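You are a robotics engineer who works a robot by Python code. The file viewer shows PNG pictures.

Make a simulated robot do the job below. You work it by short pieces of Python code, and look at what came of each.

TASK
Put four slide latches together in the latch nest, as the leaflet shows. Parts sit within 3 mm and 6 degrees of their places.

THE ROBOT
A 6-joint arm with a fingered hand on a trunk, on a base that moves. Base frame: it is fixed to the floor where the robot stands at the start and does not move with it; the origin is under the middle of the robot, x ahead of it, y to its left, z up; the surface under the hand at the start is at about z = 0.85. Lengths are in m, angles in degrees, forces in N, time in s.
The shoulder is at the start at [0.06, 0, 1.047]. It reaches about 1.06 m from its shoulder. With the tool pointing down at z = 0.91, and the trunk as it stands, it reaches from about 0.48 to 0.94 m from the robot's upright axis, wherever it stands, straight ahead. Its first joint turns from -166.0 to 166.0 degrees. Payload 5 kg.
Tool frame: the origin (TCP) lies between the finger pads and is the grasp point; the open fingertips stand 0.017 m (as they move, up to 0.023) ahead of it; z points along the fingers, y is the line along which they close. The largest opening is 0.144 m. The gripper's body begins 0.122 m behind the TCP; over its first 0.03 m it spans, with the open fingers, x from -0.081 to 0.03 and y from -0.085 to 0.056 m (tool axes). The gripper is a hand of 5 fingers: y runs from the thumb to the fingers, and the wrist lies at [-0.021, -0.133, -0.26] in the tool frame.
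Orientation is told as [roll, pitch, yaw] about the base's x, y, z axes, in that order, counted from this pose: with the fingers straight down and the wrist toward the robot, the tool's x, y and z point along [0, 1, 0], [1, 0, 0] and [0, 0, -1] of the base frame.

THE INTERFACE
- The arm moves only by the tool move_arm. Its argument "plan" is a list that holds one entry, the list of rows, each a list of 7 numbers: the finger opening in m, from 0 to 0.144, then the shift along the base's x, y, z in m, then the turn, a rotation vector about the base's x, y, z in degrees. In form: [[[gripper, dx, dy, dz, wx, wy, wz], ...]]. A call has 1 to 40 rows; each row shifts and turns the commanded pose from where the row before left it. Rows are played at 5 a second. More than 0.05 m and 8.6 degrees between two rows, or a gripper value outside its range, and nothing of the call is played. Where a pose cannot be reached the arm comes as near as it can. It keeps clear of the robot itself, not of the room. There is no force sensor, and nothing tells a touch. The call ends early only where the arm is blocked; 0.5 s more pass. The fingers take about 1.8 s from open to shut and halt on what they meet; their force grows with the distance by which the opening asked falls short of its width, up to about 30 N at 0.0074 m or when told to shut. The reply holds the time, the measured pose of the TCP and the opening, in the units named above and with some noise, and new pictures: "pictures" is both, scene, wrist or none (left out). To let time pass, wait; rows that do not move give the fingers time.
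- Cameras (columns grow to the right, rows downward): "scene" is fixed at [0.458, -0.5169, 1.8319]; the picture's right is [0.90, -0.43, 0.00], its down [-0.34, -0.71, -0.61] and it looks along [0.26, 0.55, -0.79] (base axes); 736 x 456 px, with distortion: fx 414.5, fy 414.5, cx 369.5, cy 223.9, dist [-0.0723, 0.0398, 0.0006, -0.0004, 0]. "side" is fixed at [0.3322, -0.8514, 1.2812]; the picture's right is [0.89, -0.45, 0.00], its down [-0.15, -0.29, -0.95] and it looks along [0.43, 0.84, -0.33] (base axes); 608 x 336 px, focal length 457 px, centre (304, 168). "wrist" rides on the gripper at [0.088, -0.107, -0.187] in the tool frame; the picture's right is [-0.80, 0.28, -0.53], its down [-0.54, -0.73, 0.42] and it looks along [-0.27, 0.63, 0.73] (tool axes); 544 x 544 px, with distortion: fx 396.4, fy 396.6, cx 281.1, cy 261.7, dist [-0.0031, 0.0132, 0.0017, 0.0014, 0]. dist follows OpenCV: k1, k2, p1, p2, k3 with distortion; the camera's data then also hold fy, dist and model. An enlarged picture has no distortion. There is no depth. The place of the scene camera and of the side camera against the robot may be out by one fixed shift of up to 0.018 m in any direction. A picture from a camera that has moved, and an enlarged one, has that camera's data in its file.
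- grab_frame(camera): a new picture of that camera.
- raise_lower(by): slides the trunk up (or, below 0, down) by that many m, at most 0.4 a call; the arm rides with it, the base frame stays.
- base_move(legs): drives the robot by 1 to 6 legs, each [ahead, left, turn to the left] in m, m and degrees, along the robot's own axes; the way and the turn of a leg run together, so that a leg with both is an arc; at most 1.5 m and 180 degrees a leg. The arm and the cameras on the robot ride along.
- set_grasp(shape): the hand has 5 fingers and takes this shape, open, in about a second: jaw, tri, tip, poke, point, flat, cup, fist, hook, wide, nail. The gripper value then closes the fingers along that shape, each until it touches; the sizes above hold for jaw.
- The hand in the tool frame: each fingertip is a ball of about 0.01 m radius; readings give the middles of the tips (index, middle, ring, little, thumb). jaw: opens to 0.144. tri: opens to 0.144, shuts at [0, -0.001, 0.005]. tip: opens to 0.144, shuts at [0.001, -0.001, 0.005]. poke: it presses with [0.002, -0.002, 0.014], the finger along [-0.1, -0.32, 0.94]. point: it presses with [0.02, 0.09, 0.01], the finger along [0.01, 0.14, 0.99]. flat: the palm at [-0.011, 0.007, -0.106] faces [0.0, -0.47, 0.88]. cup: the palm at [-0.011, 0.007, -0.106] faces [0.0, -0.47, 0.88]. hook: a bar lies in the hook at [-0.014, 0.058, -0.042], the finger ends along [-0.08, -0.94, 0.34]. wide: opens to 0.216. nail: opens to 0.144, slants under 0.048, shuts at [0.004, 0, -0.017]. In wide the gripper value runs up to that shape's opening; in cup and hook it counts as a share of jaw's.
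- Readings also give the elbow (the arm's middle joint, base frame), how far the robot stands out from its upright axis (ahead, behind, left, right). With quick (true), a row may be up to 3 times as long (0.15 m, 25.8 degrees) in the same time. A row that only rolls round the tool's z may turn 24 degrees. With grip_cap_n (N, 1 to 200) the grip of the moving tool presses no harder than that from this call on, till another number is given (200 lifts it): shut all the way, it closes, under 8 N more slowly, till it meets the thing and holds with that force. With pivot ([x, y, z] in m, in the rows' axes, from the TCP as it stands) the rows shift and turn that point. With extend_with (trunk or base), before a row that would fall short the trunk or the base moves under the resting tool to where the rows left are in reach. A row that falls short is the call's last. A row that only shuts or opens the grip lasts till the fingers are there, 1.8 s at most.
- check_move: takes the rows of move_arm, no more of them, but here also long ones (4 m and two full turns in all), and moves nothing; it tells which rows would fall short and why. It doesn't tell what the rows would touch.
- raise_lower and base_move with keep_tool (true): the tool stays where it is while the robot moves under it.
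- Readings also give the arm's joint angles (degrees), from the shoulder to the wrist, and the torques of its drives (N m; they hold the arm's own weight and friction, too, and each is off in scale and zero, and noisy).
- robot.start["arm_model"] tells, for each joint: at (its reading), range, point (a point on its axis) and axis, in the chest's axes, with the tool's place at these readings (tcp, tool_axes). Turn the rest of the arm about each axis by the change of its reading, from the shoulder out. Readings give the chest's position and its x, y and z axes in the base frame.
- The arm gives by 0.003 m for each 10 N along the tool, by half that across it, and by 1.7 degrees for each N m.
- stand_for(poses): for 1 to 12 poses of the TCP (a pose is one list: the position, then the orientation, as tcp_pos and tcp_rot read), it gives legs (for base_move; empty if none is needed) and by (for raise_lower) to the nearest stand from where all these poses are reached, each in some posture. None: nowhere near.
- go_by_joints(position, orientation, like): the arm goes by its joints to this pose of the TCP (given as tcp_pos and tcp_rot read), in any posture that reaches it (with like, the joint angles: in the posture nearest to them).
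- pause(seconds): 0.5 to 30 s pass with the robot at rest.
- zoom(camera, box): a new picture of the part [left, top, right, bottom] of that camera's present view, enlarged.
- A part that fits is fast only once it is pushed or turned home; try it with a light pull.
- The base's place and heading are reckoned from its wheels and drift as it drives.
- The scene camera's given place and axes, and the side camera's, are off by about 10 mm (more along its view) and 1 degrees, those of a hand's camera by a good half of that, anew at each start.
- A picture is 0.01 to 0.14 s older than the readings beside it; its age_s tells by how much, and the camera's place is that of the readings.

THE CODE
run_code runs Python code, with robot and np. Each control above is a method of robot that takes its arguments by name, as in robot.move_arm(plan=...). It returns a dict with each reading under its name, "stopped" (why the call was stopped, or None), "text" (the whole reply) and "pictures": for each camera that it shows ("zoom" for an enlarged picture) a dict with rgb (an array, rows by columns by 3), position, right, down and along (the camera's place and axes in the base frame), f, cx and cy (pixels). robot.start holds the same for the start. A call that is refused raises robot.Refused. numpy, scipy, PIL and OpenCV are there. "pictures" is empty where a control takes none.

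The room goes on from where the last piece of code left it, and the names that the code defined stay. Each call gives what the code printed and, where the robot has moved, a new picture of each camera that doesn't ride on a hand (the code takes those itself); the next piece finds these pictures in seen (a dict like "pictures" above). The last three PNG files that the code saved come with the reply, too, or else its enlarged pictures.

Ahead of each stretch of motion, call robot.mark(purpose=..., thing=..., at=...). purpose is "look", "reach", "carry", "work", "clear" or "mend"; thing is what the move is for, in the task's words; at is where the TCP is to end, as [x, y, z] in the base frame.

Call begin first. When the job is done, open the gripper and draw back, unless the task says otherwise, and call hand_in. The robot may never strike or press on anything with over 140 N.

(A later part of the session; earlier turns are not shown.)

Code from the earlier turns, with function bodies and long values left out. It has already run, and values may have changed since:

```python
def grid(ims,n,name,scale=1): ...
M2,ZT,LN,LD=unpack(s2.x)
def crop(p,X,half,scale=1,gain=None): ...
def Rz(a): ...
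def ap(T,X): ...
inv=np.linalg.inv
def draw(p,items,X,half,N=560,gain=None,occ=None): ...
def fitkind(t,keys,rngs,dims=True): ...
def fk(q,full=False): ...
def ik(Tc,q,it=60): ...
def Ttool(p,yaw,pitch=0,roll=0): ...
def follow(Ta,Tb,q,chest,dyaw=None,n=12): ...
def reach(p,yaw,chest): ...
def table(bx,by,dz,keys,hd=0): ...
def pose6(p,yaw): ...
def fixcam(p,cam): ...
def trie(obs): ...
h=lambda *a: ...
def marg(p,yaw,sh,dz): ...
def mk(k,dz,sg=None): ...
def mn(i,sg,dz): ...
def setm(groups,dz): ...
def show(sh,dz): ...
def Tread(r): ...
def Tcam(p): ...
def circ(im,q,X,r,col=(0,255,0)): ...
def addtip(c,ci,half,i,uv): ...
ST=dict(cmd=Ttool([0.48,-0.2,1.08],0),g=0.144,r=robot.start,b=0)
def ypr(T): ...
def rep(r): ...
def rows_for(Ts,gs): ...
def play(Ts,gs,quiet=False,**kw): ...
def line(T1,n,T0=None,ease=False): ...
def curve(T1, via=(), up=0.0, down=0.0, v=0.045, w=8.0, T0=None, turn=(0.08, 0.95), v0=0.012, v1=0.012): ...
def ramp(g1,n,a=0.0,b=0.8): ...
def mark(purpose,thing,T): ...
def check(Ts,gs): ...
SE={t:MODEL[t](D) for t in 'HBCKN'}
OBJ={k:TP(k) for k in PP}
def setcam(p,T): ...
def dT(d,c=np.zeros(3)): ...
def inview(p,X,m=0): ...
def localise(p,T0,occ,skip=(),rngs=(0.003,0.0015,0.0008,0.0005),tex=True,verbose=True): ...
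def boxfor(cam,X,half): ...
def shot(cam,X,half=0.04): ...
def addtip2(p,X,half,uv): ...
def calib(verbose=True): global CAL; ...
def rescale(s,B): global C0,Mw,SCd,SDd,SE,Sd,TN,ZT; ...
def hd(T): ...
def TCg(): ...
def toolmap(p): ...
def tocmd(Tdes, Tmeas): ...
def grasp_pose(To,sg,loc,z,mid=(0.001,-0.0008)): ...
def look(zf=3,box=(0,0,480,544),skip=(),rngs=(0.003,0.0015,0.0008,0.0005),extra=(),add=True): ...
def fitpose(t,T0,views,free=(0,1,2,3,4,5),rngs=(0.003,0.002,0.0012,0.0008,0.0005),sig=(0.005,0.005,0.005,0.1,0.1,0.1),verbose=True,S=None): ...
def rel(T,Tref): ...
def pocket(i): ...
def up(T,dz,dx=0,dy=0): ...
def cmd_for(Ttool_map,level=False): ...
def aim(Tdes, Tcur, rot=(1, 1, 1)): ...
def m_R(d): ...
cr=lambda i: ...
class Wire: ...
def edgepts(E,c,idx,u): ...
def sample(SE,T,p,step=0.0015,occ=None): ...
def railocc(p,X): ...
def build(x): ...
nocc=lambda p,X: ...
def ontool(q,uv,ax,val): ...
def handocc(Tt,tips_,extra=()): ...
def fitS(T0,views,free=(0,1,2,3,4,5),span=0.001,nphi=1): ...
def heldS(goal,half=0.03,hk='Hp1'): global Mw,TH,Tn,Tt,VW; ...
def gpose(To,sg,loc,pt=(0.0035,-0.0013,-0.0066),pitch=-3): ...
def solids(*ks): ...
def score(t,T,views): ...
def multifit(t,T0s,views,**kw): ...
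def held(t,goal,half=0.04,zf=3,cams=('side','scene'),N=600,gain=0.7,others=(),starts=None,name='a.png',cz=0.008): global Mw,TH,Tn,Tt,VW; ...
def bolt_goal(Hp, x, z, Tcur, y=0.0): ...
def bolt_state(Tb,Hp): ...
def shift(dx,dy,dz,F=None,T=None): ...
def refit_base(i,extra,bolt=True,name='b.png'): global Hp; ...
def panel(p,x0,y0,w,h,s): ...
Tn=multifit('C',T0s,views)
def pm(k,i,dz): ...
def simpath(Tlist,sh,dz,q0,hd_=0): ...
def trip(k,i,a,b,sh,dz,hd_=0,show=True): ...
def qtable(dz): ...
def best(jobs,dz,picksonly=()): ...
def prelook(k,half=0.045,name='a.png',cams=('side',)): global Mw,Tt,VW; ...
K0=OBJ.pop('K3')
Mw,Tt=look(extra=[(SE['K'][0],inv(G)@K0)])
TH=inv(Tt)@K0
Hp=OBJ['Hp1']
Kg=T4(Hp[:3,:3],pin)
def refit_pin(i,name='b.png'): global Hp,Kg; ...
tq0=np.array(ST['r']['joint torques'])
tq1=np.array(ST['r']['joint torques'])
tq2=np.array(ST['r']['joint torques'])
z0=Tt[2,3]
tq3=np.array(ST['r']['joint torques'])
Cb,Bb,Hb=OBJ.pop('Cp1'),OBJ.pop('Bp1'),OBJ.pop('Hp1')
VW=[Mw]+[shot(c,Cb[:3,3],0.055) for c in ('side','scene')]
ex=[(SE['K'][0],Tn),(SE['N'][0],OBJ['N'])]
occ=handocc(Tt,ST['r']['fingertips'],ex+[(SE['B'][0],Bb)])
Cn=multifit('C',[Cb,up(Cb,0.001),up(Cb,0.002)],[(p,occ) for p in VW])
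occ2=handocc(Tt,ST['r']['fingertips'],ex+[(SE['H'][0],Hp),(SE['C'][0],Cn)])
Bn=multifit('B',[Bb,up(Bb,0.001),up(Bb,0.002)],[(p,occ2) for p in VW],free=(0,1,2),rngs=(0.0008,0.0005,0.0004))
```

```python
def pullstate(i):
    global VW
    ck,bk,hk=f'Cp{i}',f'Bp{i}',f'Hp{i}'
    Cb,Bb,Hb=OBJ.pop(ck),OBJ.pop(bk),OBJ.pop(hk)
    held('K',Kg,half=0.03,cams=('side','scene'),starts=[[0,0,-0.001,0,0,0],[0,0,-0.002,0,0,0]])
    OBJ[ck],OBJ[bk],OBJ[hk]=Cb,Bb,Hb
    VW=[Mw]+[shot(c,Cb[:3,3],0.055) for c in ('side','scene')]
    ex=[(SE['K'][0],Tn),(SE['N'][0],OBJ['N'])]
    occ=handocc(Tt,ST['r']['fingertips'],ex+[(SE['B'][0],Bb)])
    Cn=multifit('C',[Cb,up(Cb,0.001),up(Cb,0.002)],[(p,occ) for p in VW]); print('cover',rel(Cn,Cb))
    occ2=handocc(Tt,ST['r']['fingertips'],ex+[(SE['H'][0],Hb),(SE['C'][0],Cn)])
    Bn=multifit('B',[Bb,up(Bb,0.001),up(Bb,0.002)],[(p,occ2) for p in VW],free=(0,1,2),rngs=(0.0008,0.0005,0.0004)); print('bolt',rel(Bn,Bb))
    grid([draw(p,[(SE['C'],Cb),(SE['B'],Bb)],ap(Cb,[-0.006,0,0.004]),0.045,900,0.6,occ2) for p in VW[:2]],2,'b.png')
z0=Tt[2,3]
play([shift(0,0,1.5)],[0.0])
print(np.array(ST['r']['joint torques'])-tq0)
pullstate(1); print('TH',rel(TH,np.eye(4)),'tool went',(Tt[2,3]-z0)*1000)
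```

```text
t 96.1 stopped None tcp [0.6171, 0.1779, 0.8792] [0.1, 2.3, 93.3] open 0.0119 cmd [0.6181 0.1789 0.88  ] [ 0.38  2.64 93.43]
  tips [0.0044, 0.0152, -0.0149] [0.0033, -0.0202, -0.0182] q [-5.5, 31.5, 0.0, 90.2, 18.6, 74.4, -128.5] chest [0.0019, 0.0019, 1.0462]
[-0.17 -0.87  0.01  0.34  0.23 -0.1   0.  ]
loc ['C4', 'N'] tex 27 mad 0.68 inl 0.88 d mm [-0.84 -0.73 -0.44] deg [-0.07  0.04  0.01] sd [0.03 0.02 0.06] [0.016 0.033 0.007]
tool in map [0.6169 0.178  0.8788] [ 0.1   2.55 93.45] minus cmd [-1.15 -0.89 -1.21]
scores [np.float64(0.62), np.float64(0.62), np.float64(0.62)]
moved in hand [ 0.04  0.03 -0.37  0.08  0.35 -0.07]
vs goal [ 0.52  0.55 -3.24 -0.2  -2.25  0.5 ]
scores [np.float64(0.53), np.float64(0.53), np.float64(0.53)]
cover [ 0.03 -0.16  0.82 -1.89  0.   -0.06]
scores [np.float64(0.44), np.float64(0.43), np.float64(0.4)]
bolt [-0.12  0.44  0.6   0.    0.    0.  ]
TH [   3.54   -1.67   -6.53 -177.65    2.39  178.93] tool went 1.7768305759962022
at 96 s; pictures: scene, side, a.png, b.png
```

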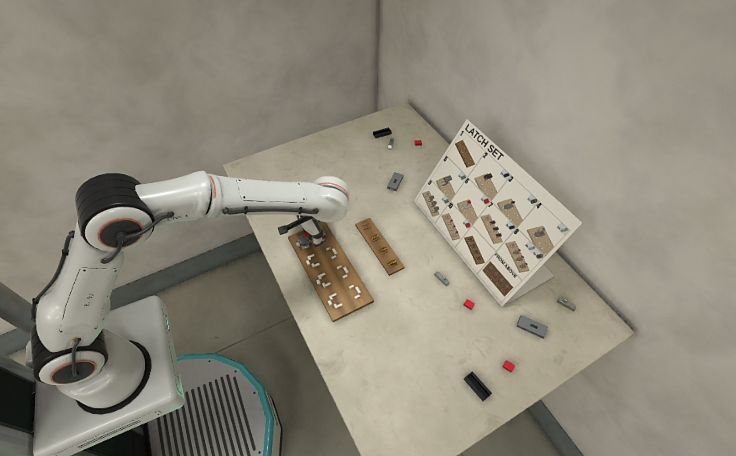

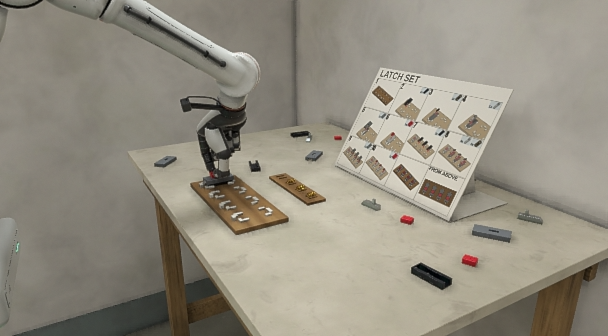

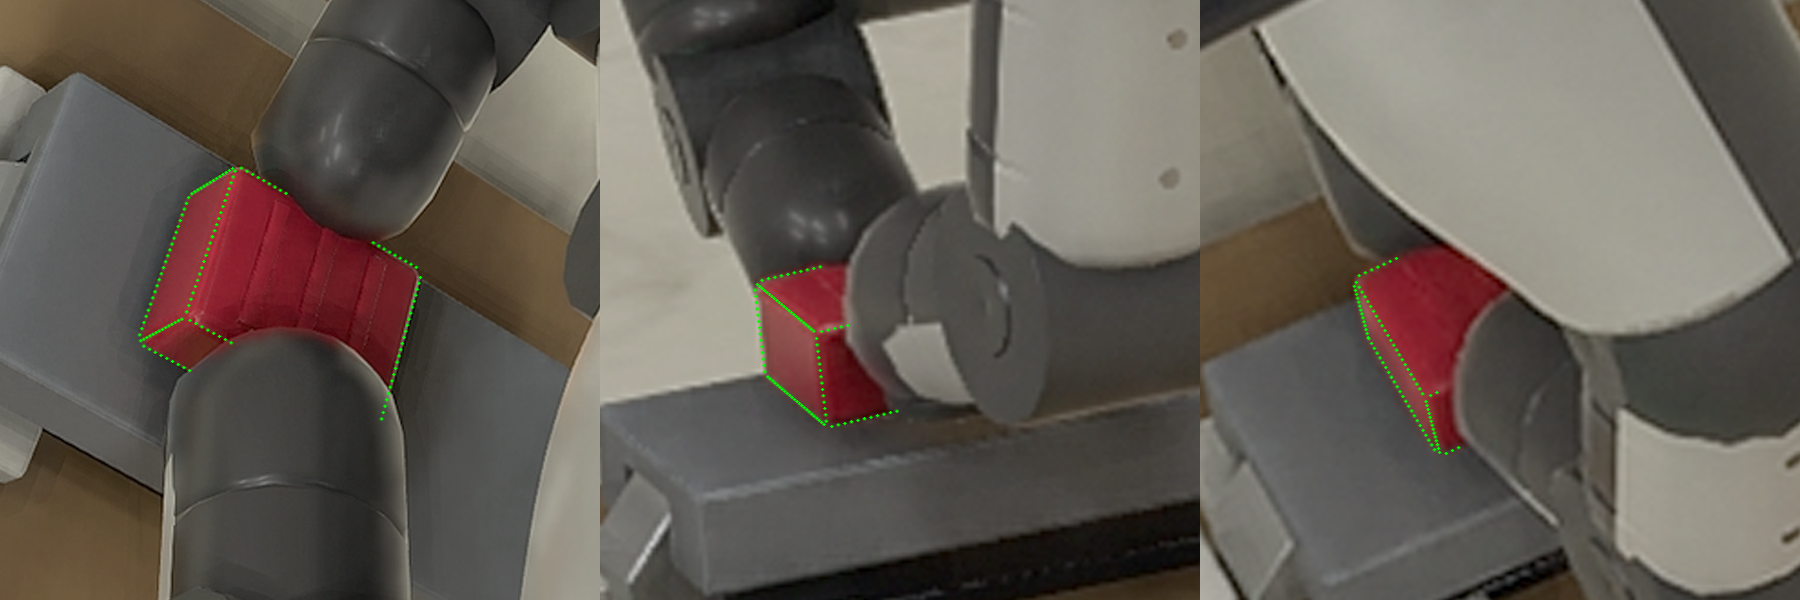

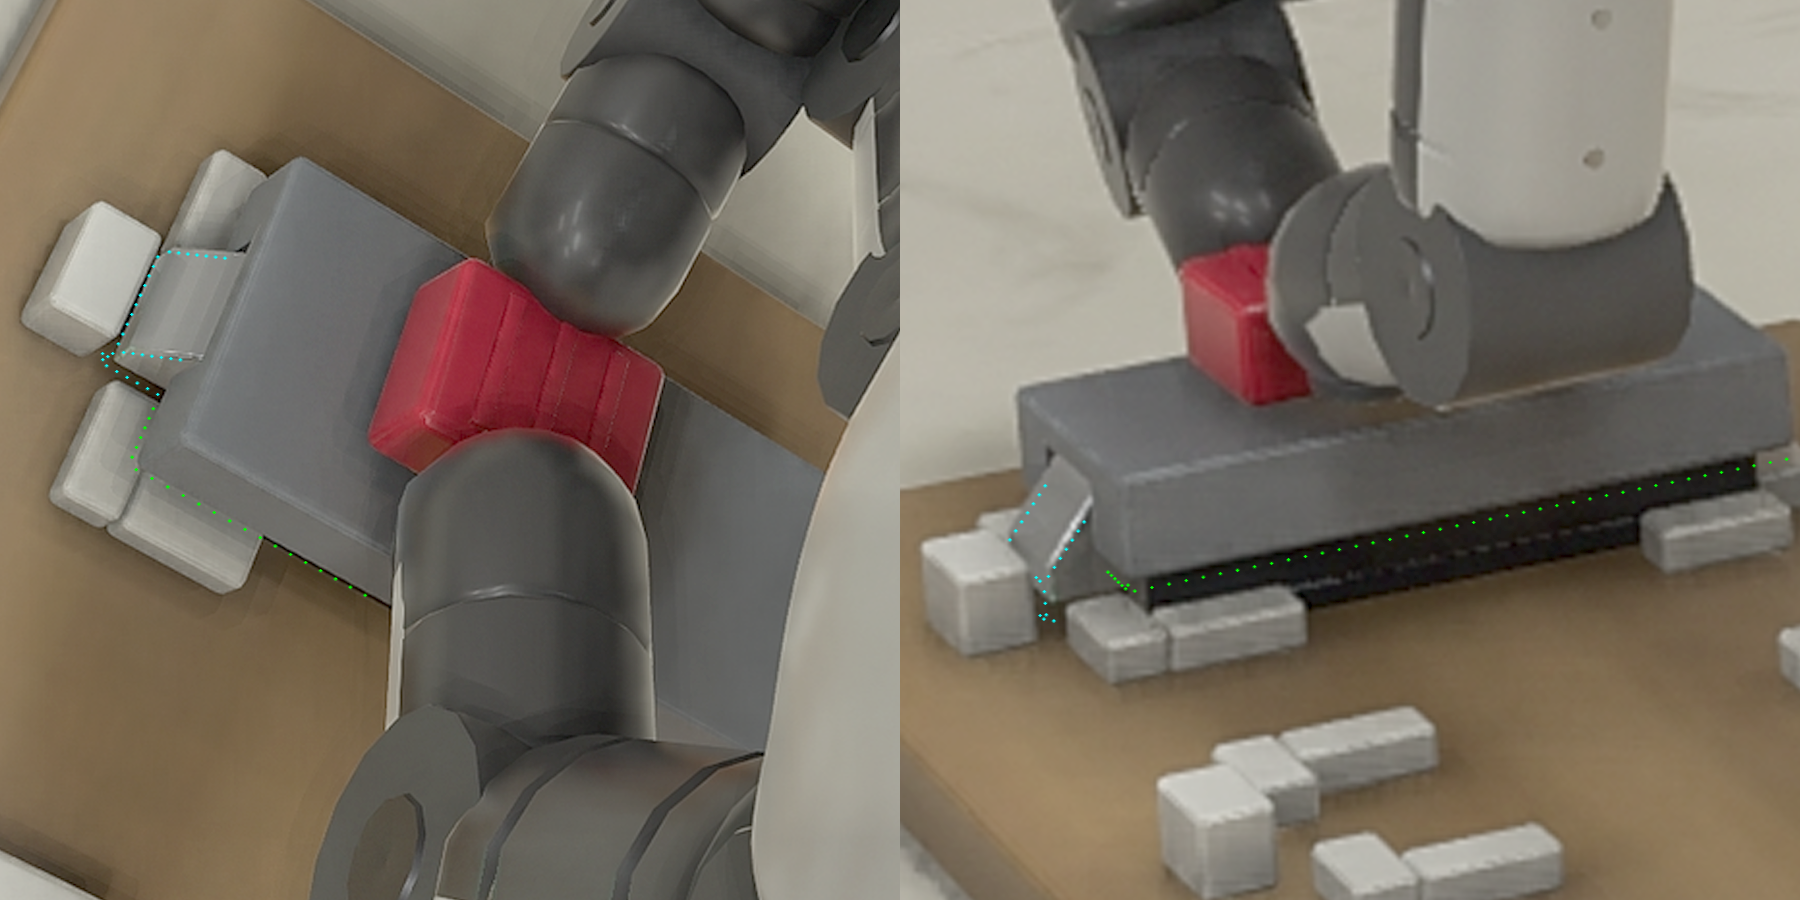

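```python
Cdn=shift(-0.3,-0.3,-3.2)
mark('clear','knob',shift(0,0,30))
play([shift(-0.15,-0.15,-1.8),Cdn],[0.0]*2)
play([Cdn],[0.028])
G=grasp_pose(OBJ['H3'],90,(0.0005,0),ZT+0.0165,mid=(0.0008,-0.002)); print(G[:3,3],ypr(G))
Cu=shift(0,0,22); 
Ch=cmd_for(G); Ch[2,3]+=0.06
Ts=[shift(0,0,8),Cu]+curve(Ch,up=0.025,T0=Cu,v0=0.025)
print(np.array([np.r_[T[:3,3],ypr(T)] for T in Ts]).round(3))
check(Ts,[0.028]*len(Ts))
mark('reach','housing',cmd_for(G))
play(Ts,[0.028]*2+list(np.linspace(0.03,0.09,len(Ts)-2)))
Hp=OBJ['Hp1']; OBJ['Kp1']=up(Kg,-0.0049)
VW=[shot(c,Hp[:3,3]+[0,0,0.012],0.06) for c in ('side','scene')]
grid([crop(p,Hp[:3,3]+[0,0,0.012],0.055,900,0.7) for p in VW],2,'a.png')
```

```text
t 96.9 stopped None tcp [0.6165, 0.1766, 0.8773] [0.1, 2.3, 93.3] open 0.012 cmd [0.6178 0.1786 0.8768] [ 0.38  2.64 93.43]
  tips [0.0037, 0.015, -0.0158] [0.0029, -0.0193, -0.0182] q [-5.4, 31.5, 0.0, 90.5, 18.8, 74.1, -128.7] chest [0.0017, 0.0018, 1.0462]
t 98.4 stopped None tcp [0.6177, 0.1754, 0.8767] [0.1, 2.3, 93.3] open 0.03 cmd [0.6178 0.1786 0.8768] [ 0.38  2.64 93.43]
  tips [0.0024, 0.0258, -0.0161] [0.0031, -0.0246, -0.0177] q [-5.4, 31.6, 0.0, 90.6, 18.8, 74.1, -128.7] chest [0.0018, 0.0019, 1.0462]
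[0.755  0.277  0.8679] [  0.       0.     -13.4432]
[[  0.618   0.179   0.885   0.378   2.639  93.429]
 [  0.618   0.179   0.899   0.378   2.639  93.429]
 [  0.628   0.186   0.913   0.365   2.548  89.742]
 [  0.639   0.194   0.917   0.338   2.358  82.032]
 [  0.648   0.2     0.92    0.31    2.168  74.321]
 [  0.657   0.207   0.921   0.283   1.977  66.611]
 [  0.665   0.213   0.923   0.256   1.787  58.901]
 [  0.674   0.219   0.924   0.229   1.596  51.191]
 [  0.682   0.224   0.925   0.201   1.406  43.48 ]
 [  0.689   0.23    0.925   0.174   1.215  35.77 ]
 [  0.698   0.236   0.926   0.147   1.025  28.06 ]
 [  0.706   0.242   0.927   0.12    0.835  20.349]
 [  0.714   0.248   0.927   0.092   0.644  12.639]
 [  0.723   0.254   0.928   0.065   0.454   4.929]
 [  0.733   0.261   0.928   0.038   0.263  -2.782]
 [  0.744   0.269   0.928   0.01    0.073 -10.492]
 [  0.756   0.278   0.929   0.      0.    -13.443]]
t 102.3 stopped None tcp [0.7552, 0.2768, 0.928] [-0.2, 0.2, -13.5] open 0.0899 cmd [0.756  0.2778 0.9289] [  0.     0.   -13.44]
  tips [-0.0002, 0.0544, 0.0055] [0.0002, -0.0556, 0.005] q [-27.0, 35.0, 0.0, 78.0, -48.1, 50.0, 48.3] chest [0.0016, 0.0022, 1.0471]
at 102 s; pictures: scene, side, a.png
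```

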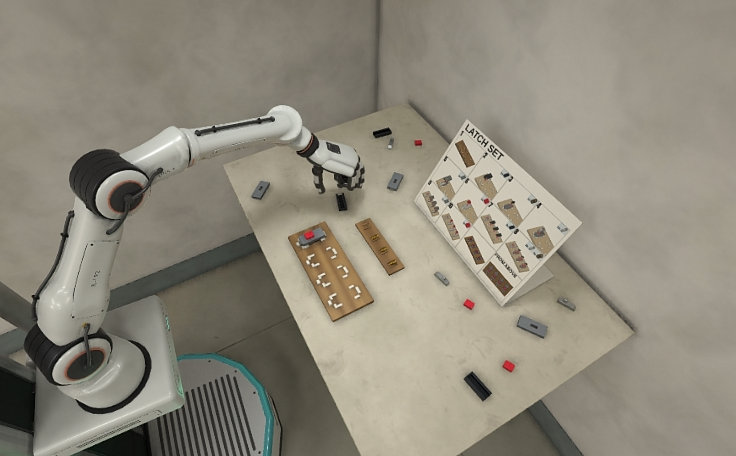

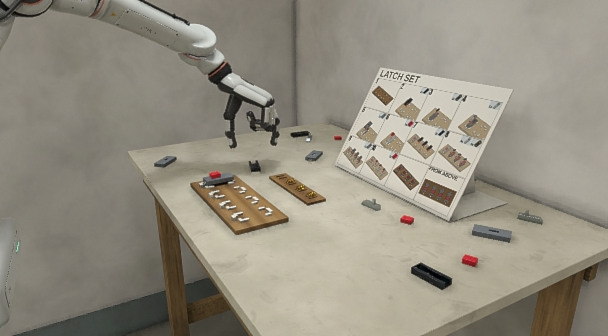

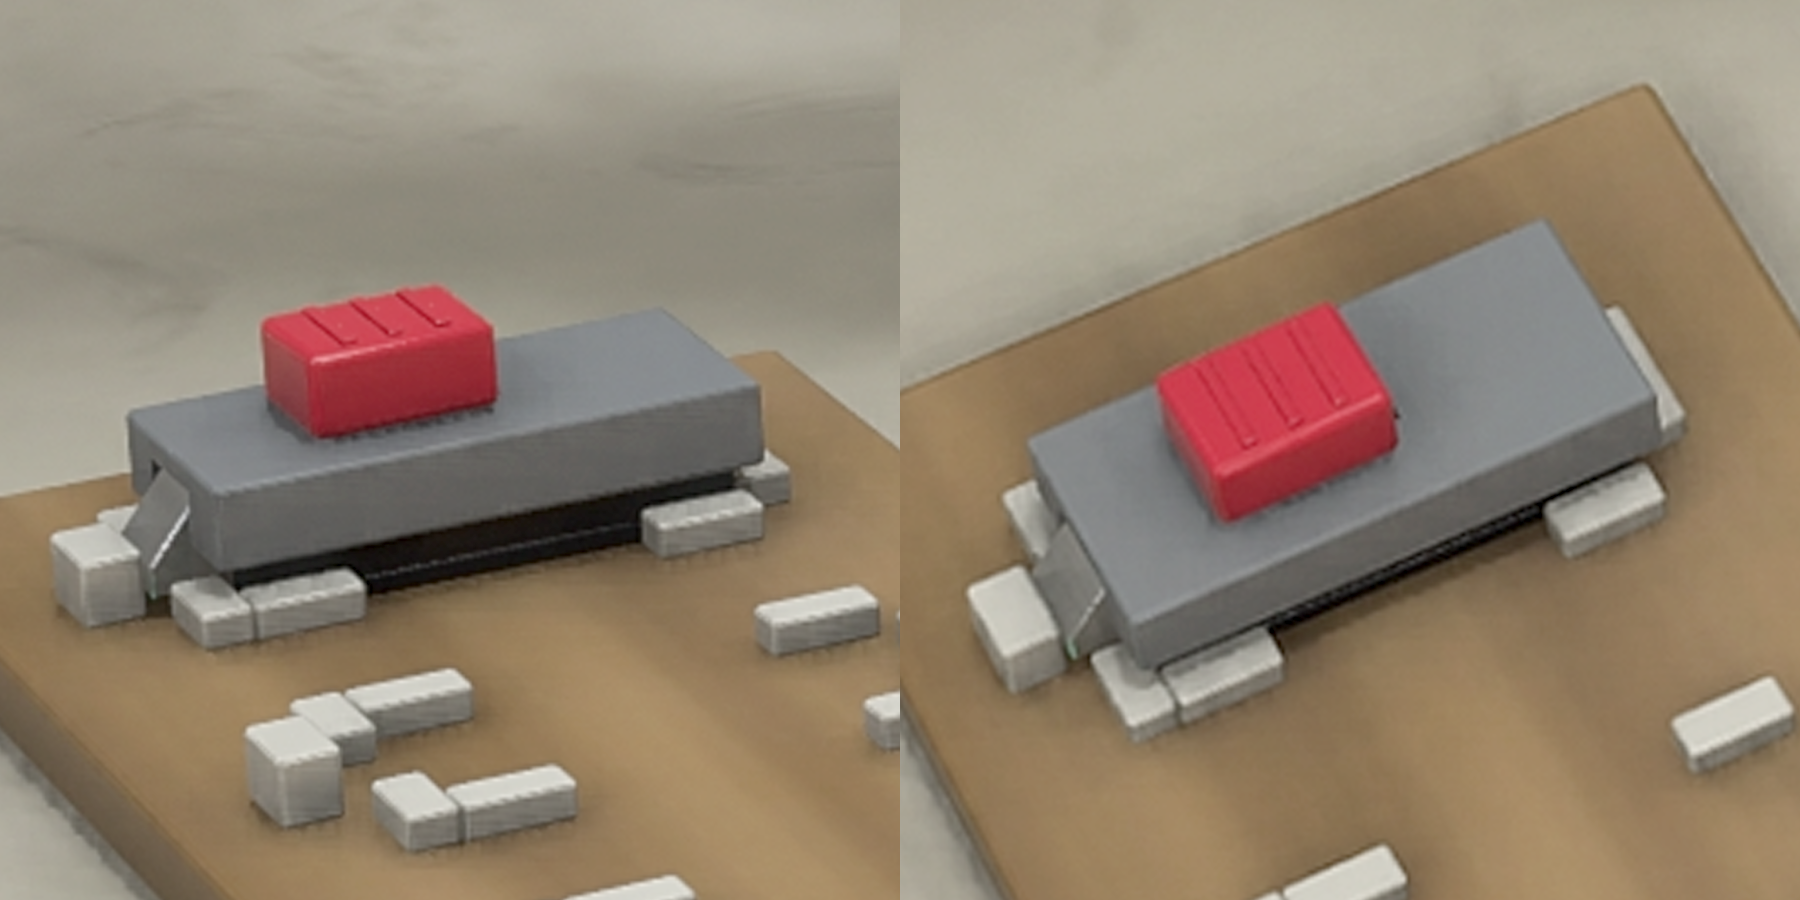

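```python
def survey(i,parts='HBCK',views=None):
    ks=[f'{t}p{i}' for t in parts if f'{t}p{i}' in OBJ]
    V=views or [shot(c,pocket(i)[:3,3]+[0,0,0.012],0.06) for c in ('side','scene')]
    for k in ks[::-1]:
        o=solids('N',*[j for j in ks if j!=k])
        T=fitpose(k[0],OBJ[k],[(p,o) for p in V],free=(0,1,2,5) if k[0] in 'CK' else (0,1,5),rngs=(0.0012,0.0008,0.0005),sig=(0.001,0.001,0.001,0.1,0.1,0.02),verbose=False)
        print(k,rel(T,pocket(i)),'score %.2f'%score(k[0],T,[(p,o) for p in V])); OBJ[k]=T
survey(1,views=VW)
r=robot.set_grasp(shape='tip'); ST['r']=r; ST['g']=0.144; print(r['stopped'],r['opening'])
C=cmd_for(G); C[2,3]+=0.022
Ts=line(C,5,ease=True)
play(Ts,[0.12,0.095,0.07,0.05,0.046])
prelook('H3')
```

```text
Kp1 [-8.37  0.04 19.89  0.    0.    1.23] score 0.70
Cp1 [-0.54  0.15  8.4   0.12 -0.17  0.6 ] score 0.67
Bp1 [-17.04   0.57   2.86   0.     0.     3.52] score 0.61
Hp1 [-0.52  0.47  0.13  0.12 -0.16 -0.12] score 0.91
None 0.1299
t 105.0 stopped None tcp [0.7558, 0.2761, 0.8905] [-0.2, 0.0, -13.4] open 0.0484 cmd [0.756  0.2778 0.8909] [  0.     0.   -13.44]
  tips [-0.0002, 0.0341, 0.0061] [0.0003, -0.0359, 0.0045] q [-27.0, 37.3, 0.0, 80.1, -50.0, 45.8, 53.5] chest [0.0016, 0.0021, 1.0471]
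loc ['B4', 'C3', 'N'] tex 90 mad 0.58 inl 0.96 d mm [-0.15 -0.65 -0.13] deg [ 0.07 -0.11 -0.06] sd [0.06 0.06 0.09] [0.022 0.028 0.018]
tool in map [0.7537 0.2773 0.8889] [ -0.08  -0.01 -13.29] minus cmd [-2.32 -0.49 -2.01]
H3 moved [-0.13 -0.13  0.    0.    0.   -0.01] score 0.71
at 105 s; pictures: scene, side, a.png
```

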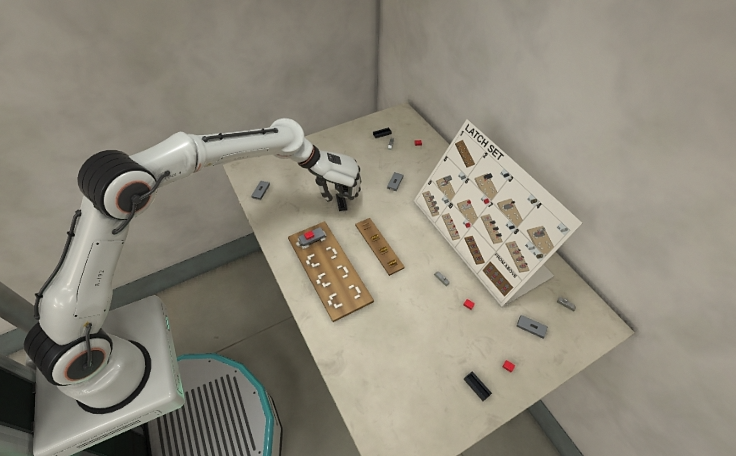

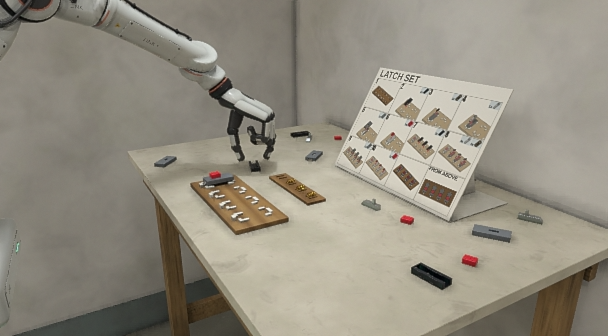

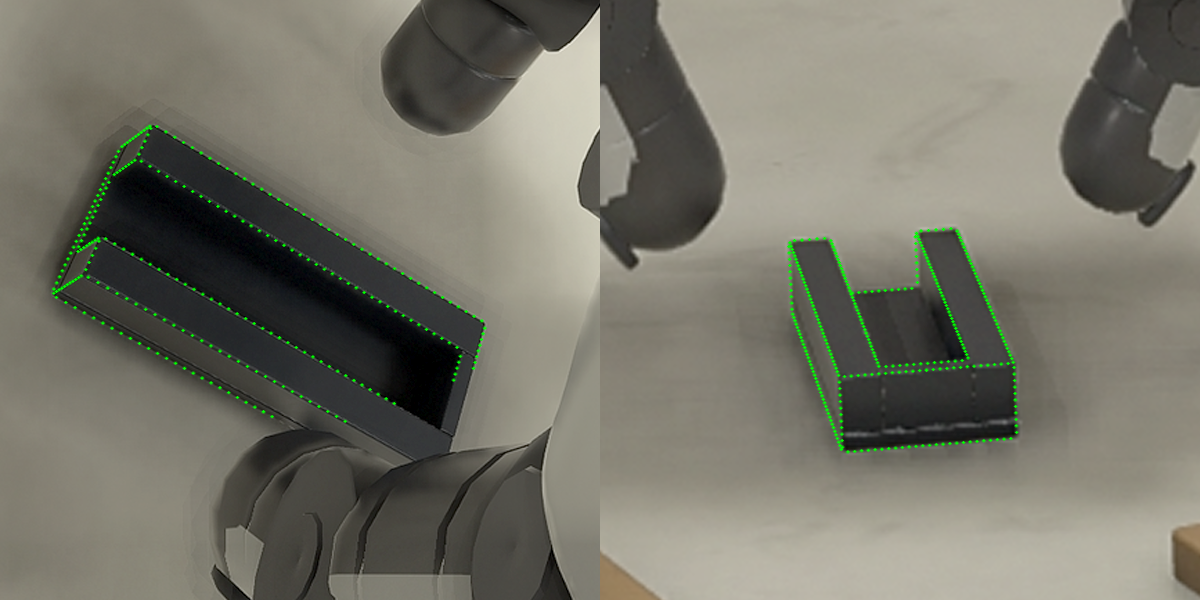

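```python
def grab(k,G,g,cap,thing,n=3):
    global TH,K0
    C=ST['cmd'].copy(); C[:3,3]+=G[:3,3]-Tt[:3,3]
    dy=(ypr(G)[2]-ypr(Tt)[2]+180)%360-180
    if abs(dy)>0.8: C[:3,:3]=Rz(dy)@C[:3,:3]
    mark('reach',thing,C)
    play(line(C,n,ease=True),[g]*n,quiet=True)
    play([C],[0.0],grip_cap_n=cap)
    K0=OBJ.pop(k); TH=inv(G)@K0
G=grasp_pose(OBJ['H3'],90,(0.0005,0),ZT+0.0165,mid=(0.0008,-0.002))
grab('H3',G,0.046,10,'housing')
held('H',K0,half=0.05,cams=('side','scene')); print('TH',rel(TH,np.eye(4)))
```

```text
t 107.9 stopped None tcp [0.7561, 0.2772, 0.8686] [-0.2, 0.1, -13.4] open 0.0214 cmd [0.7572 0.2776 0.8699] [  0.     0.   -13.44]
  tips [0.001, 0.0196, 0.006] [0.0, -0.0221, 0.0033] q [-27.0, 38.9, 0.0, 80.6, -51.1, 43.8, 56.2] chest [0.0015, 0.0021, 1.0471]
loc ['C3', 'N'] tex 70 mad 0.55 inl 0.98 d mm [-0.18  1.1  -0.06] deg [ 0.07 -0.03  0.03] sd [0.06 0.06 0.1 ] [0.026 0.03  0.023]
tool in map [0.7549 0.2779 0.8681] [ -0.06   0.08 -13.27] minus cmd [-2.33  0.22 -1.84]
scores [np.float64(0.57)]
moved in hand [ 0.91  1.53  0.18  1.14 -0.1   0.81]
vs goal [ 0.24  1.33  0.34  1.06 -0.15  0.99]
TH [   0.39   -0.47   16.32 -178.86    0.1   179.19]
at 108 s; pictures: scene, side, a.png
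```

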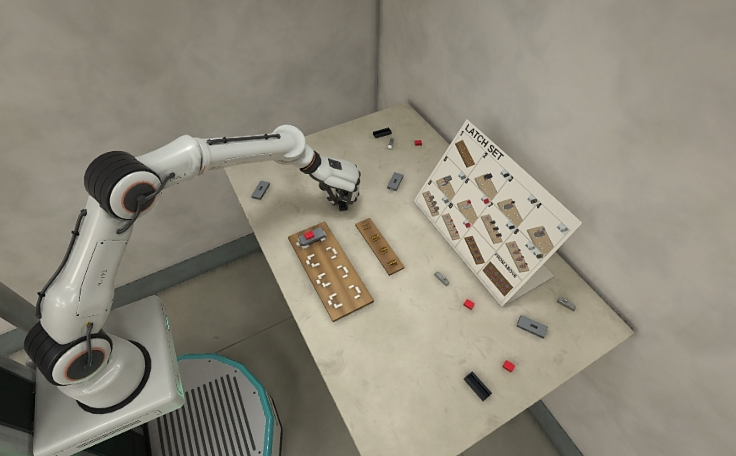

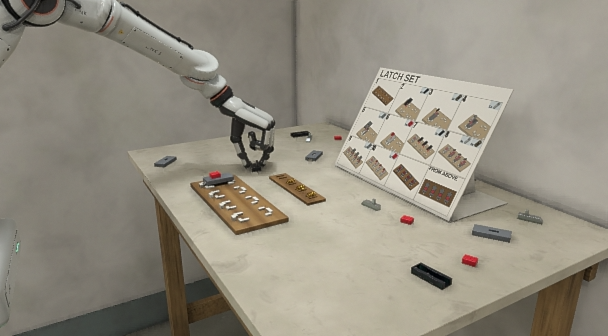

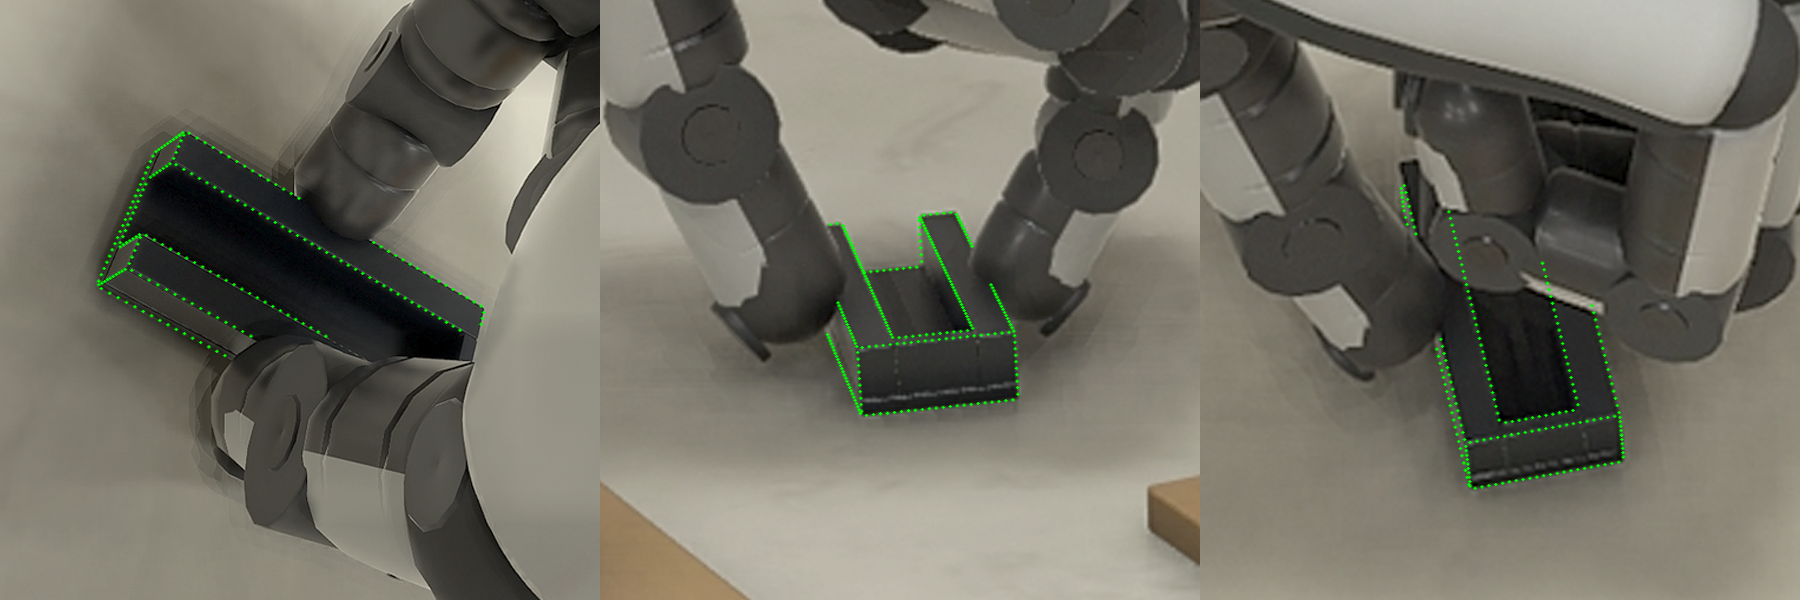

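```python
Hg=pocket(3)
C=aim(up(Hg,0.012),Tn,rot=(0.5,0.5,1)); print(C[:3,3],ypr(C))
mark('carry','housing',shift(0,0,-12,F=Hg,T=C))
T1=ST['cmd'].copy(); T1[2,3]+=0.007
Ts=[T1]+curve(C,up=0.06,down=0.045,T0=T1); print(np.array([np.r_[T[:3,3],ypr(T)] for T in Ts]).round(3))
check(Ts,[0]*len(Ts))
```

```text
[0.6328 0.0371 0.8935] [ 0.0674  0.5299 92.7074]
[[  0.757   0.278   0.877   0.      0.    -13.443]
 [  0.757   0.276   0.895   0.      0.    -13.443]
 [  0.749   0.261   0.915   0.004   0.028  -7.768]
 [  0.739   0.243   0.925   0.009   0.067  -0.014]
 [  0.73    0.224   0.93    0.013   0.106   7.74 ]
 [  0.721   0.207   0.933   0.018   0.144  15.494]
 [  0.712   0.191   0.935   0.023   0.183  23.248]
 [  0.704   0.175   0.937   0.028   0.222  31.002]
 [  0.696   0.159   0.938   0.033   0.261  38.756]
 [  0.688   0.143   0.937   0.038   0.299  46.51 ]
 [  0.68    0.128   0.937   0.043   0.338  54.264]
 [  0.671   0.111   0.935   0.048   0.377  62.018]
 [  0.662   0.094   0.933   0.053   0.415  69.772]
 [  0.653   0.076   0.93    0.058   0.454  77.526]
 [  0.643   0.057   0.924   0.063   0.493  85.28 ]
 [  0.634   0.039   0.909   0.067   0.529  92.575]
 [  0.633   0.037   0.893   0.067   0.53   92.707]]
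at 108 s; pictures: scene, side
```

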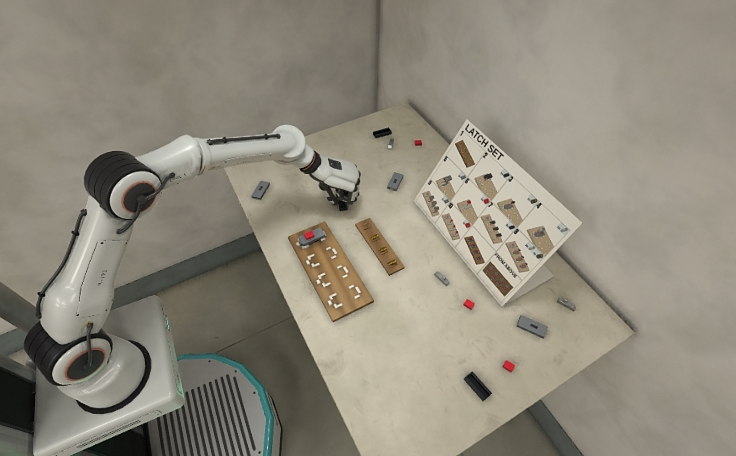

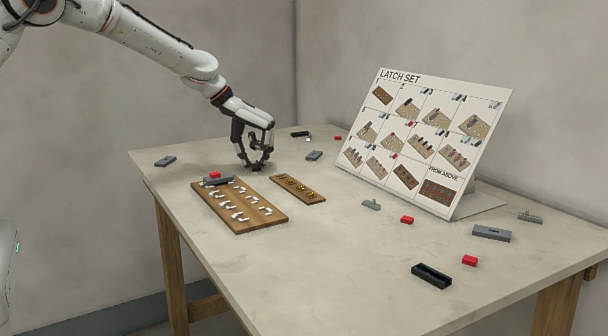

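```python
play(Ts,[0.0]*len(Ts))
held('H',Hg,half=0.05,cams=('side','scene'),starts=[[0,0,0,0,0.08,0],[0,0,0,0,-0.08,0]]); print('TH',rel(TH,np.eye(4)))
```

```text
t 111.8 stopped None tcp [0.6329, 0.0354, 0.892] [0.0, 0.4, 92.5] open 0.0225 cmd [0.6328 0.0371 0.8935] [ 0.07  0.53 92.71]
  tips [0.001, 0.0196, 0.006] [0.001, -0.0215, 0.0038] q [9.1, 33.5, 0.0, 85.6, 12.1, 87.1, -142.2] chest [0.0016, 0.0, 1.0473]
loc ['C4', 'N', 'R', 'Cp1', 'Bp1', 'Hp1', 'Kp1'] tex 25 mad 0.71 inl 0.88 d mm [0.77 0.97 0.74] deg [ 0.17 -0.01 -0.07] sd [0.02 0.02 0.04] [0.008 0.019 0.005]
tool in map [0.6316 0.036  0.8927] [ 0.01  0.34 92.56] minus cmd [-1.23 -1.06 -0.78]
scores [np.float64(0.68), np.float64(0.68), np.float64(0.68)]
moved in hand [-0.51 -0.11 -0.25  0.42  0.57 -0.52]
vs goal [ 0.51 -1.38 12.81  1.22  0.5  -0.83]
TH [   0.9    -0.59   16.58 -178.44   -0.49  179.7 ]
at 112 s; pictures: scene, side, a.png
```

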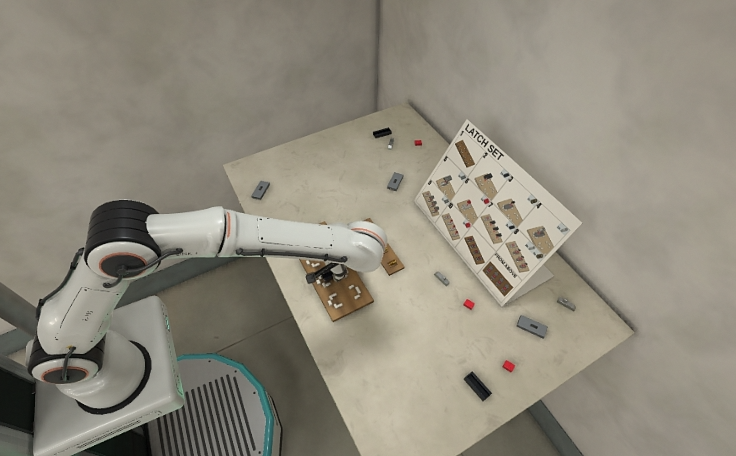

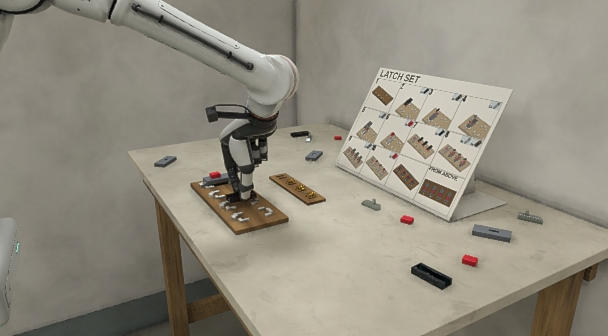

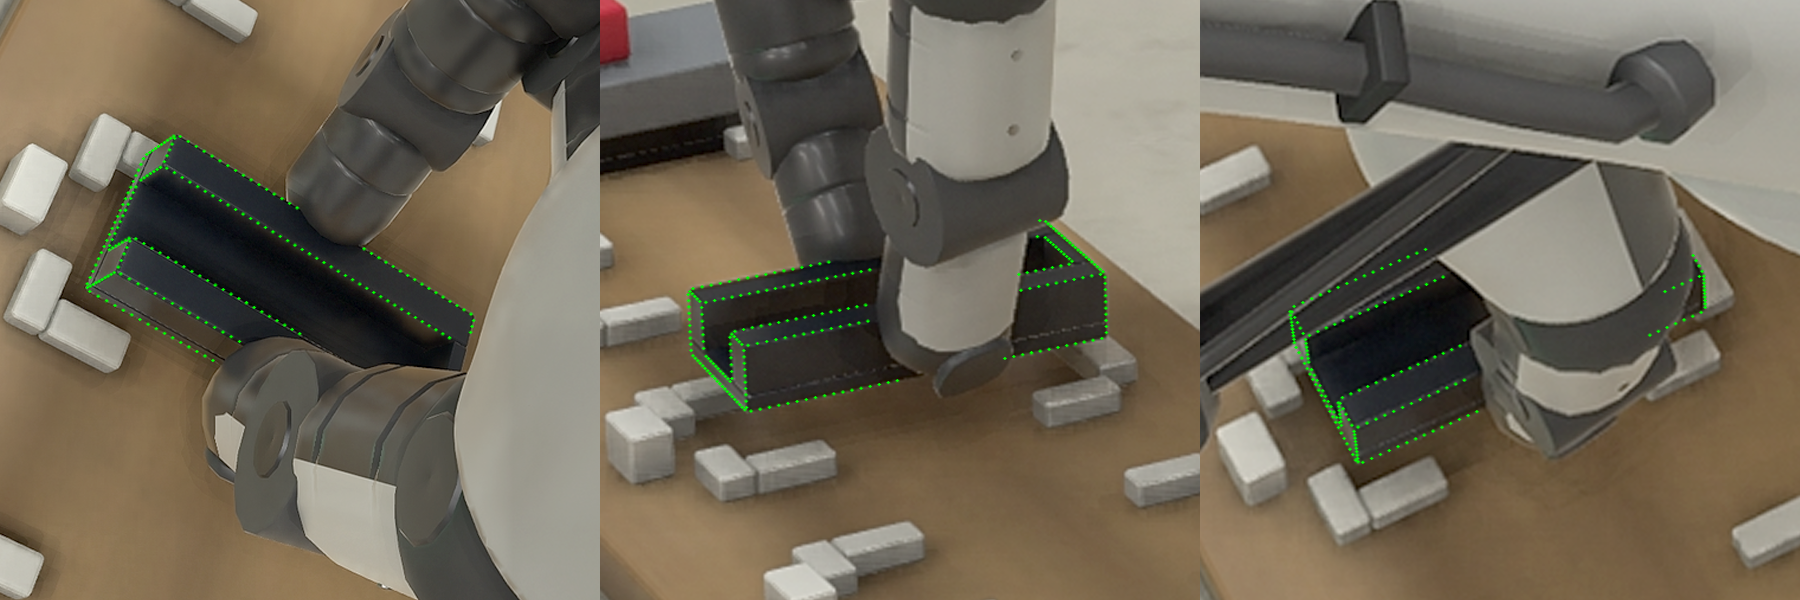

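```python
C=aim(up(Hg,0.0068),Tn,rot=(0.5,0.5,1)); 
play(line(C,2),[0.0]*2)
held('H',Hg,half=0.05,cams=('side',)); print('TH',rel(TH,np.eye(4)))
```

```text
t 112.8 stopped None tcp [0.6308, 0.0374, 0.8859] [0.1, 1.3, 93.3] open 0.0225 cmd [0.6321 0.0386 0.8874] [-0.18  1.14 93.54]
  tips [0.001, 0.0196, 0.006] [0.001, -0.0215, 0.0038] q [8.5, 33.8, 0.0, 85.9, 11.7, 86.3, -142.2] chest [0.0017, 0.0001, 1.0473]
loc ['C4', 'N', 'R', 'Cp1', 'Bp1', 'Hp1', 'Kp1'] tex 25 mad 0.67 inl 0.89 d mm [0.68 0.04 1.82] deg [-0.05  0.08 -0.1 ] sd [0.02 0.02 0.03] [0.008 0.019 0.005]
tool in map [0.6308 0.0376 0.8864] [ 0.04  1.29 93.45] minus cmd [-1.27 -1.01 -1.02]
scores [np.float64(0.72)]
moved in hand [-0.01 -0.01 -0.07 -0.01 -0.01  0.03]
vs goal [-0.14 -0.05  6.5   0.26  0.52  0.07]
TH [   0.92   -0.6    16.65 -178.45   -0.48  179.67]
at 113 s; pictures: scene, side, a.png
```

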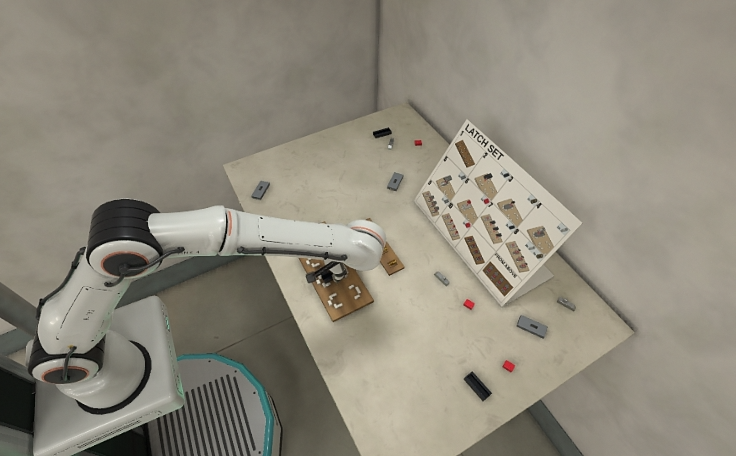

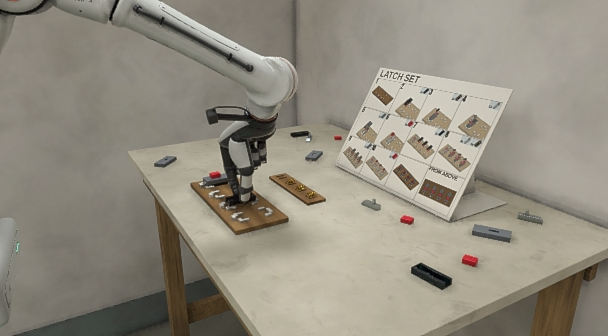

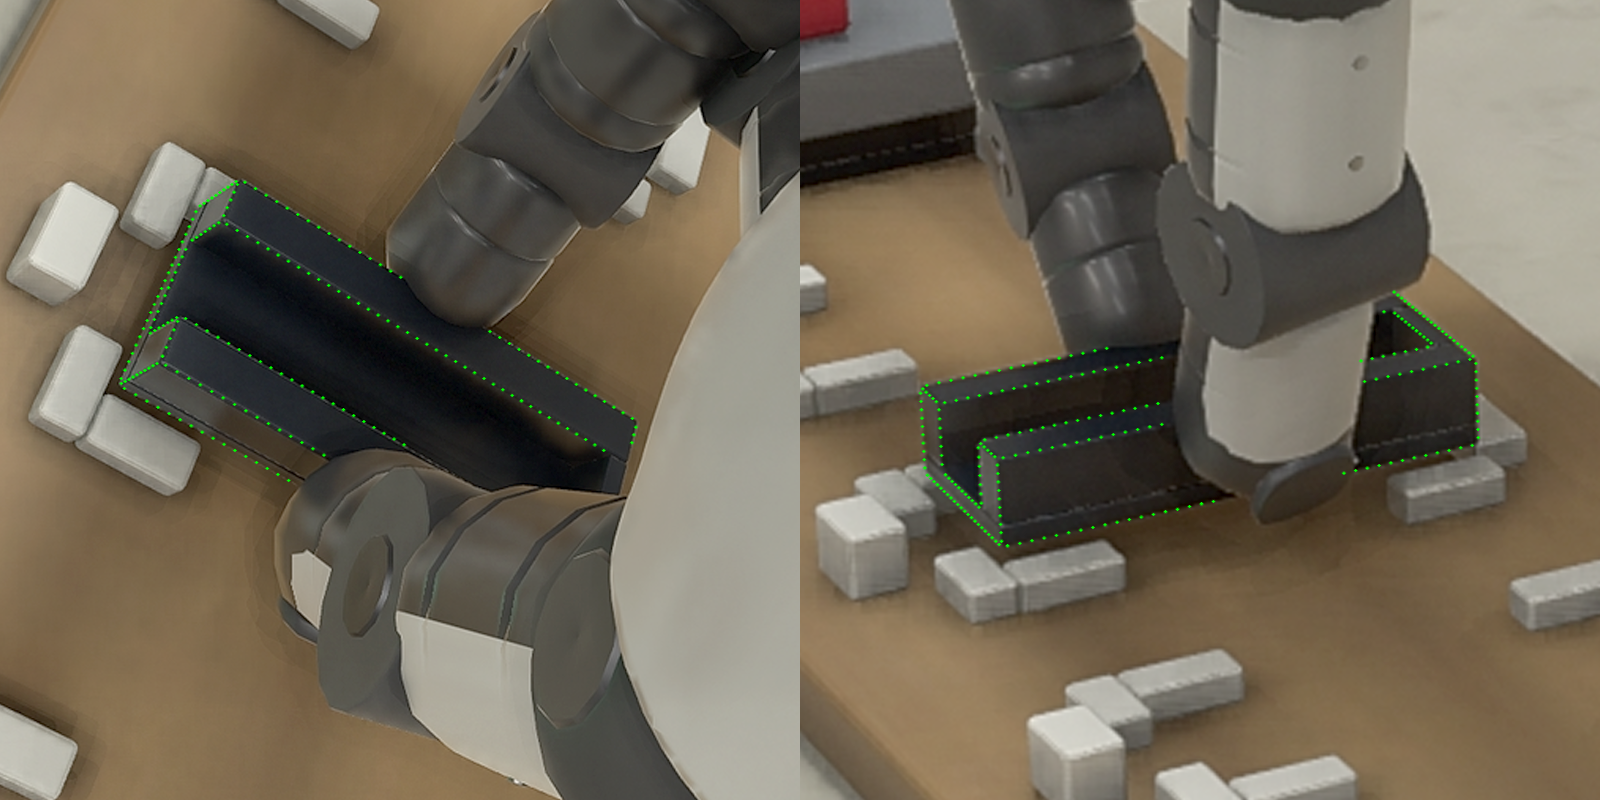

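```python
play([shift(0.05,0,-2.2,F=Hg),shift(0.1,0,-4.4,F=Hg),shift(0.1,0,-6.2,F=Hg)],[0.0]*3)
held('H',Hg,half=0.05,cams=('side',),others=('N',)); print('TH',rel(TH,np.eye(4)))
```

```text
t 113.6 stopped None tcp [0.6327, 0.0361, 0.8808] [0.1, 1.3, 93.3] open 0.0233 cmd [0.6322 0.0386 0.8812] [-0.18  1.14 93.54]
  tips [0.0016, 0.0204, 0.0048] [0.001, -0.0215, 0.0038] q [8.5, 34.2, 0.0, 86.1, 12.1, 85.7, -142.4] chest [0.0016, 0.0001, 1.0473]
loc ['C4', 'N', 'R', 'Cp1', 'Bp1', 'Hp1', 'Kp1'] tex 14 mad 0.67 inl 0.89 d mm [-0.03 -0.03  0.76] deg [-0.05  0.09 -0.01] sd [0.02 0.02 0.03] [0.008 0.024 0.005]
tool in map [0.6308 0.0377 0.8804] [ 0.07  1.26 93.44] minus cmd [-1.43 -0.92 -0.85]
scores [np.float64(0.68)]
moved in hand [ 0.07  0.07  0.06  0.24 -0.54 -0.05]
vs goal [-0.12  0.13  0.53  0.53  0.01  0.  ]
TH [   0.85   -0.52   16.59 -178.21    0.06  179.74]
at 114 s; pictures: scene, side, a.png
```

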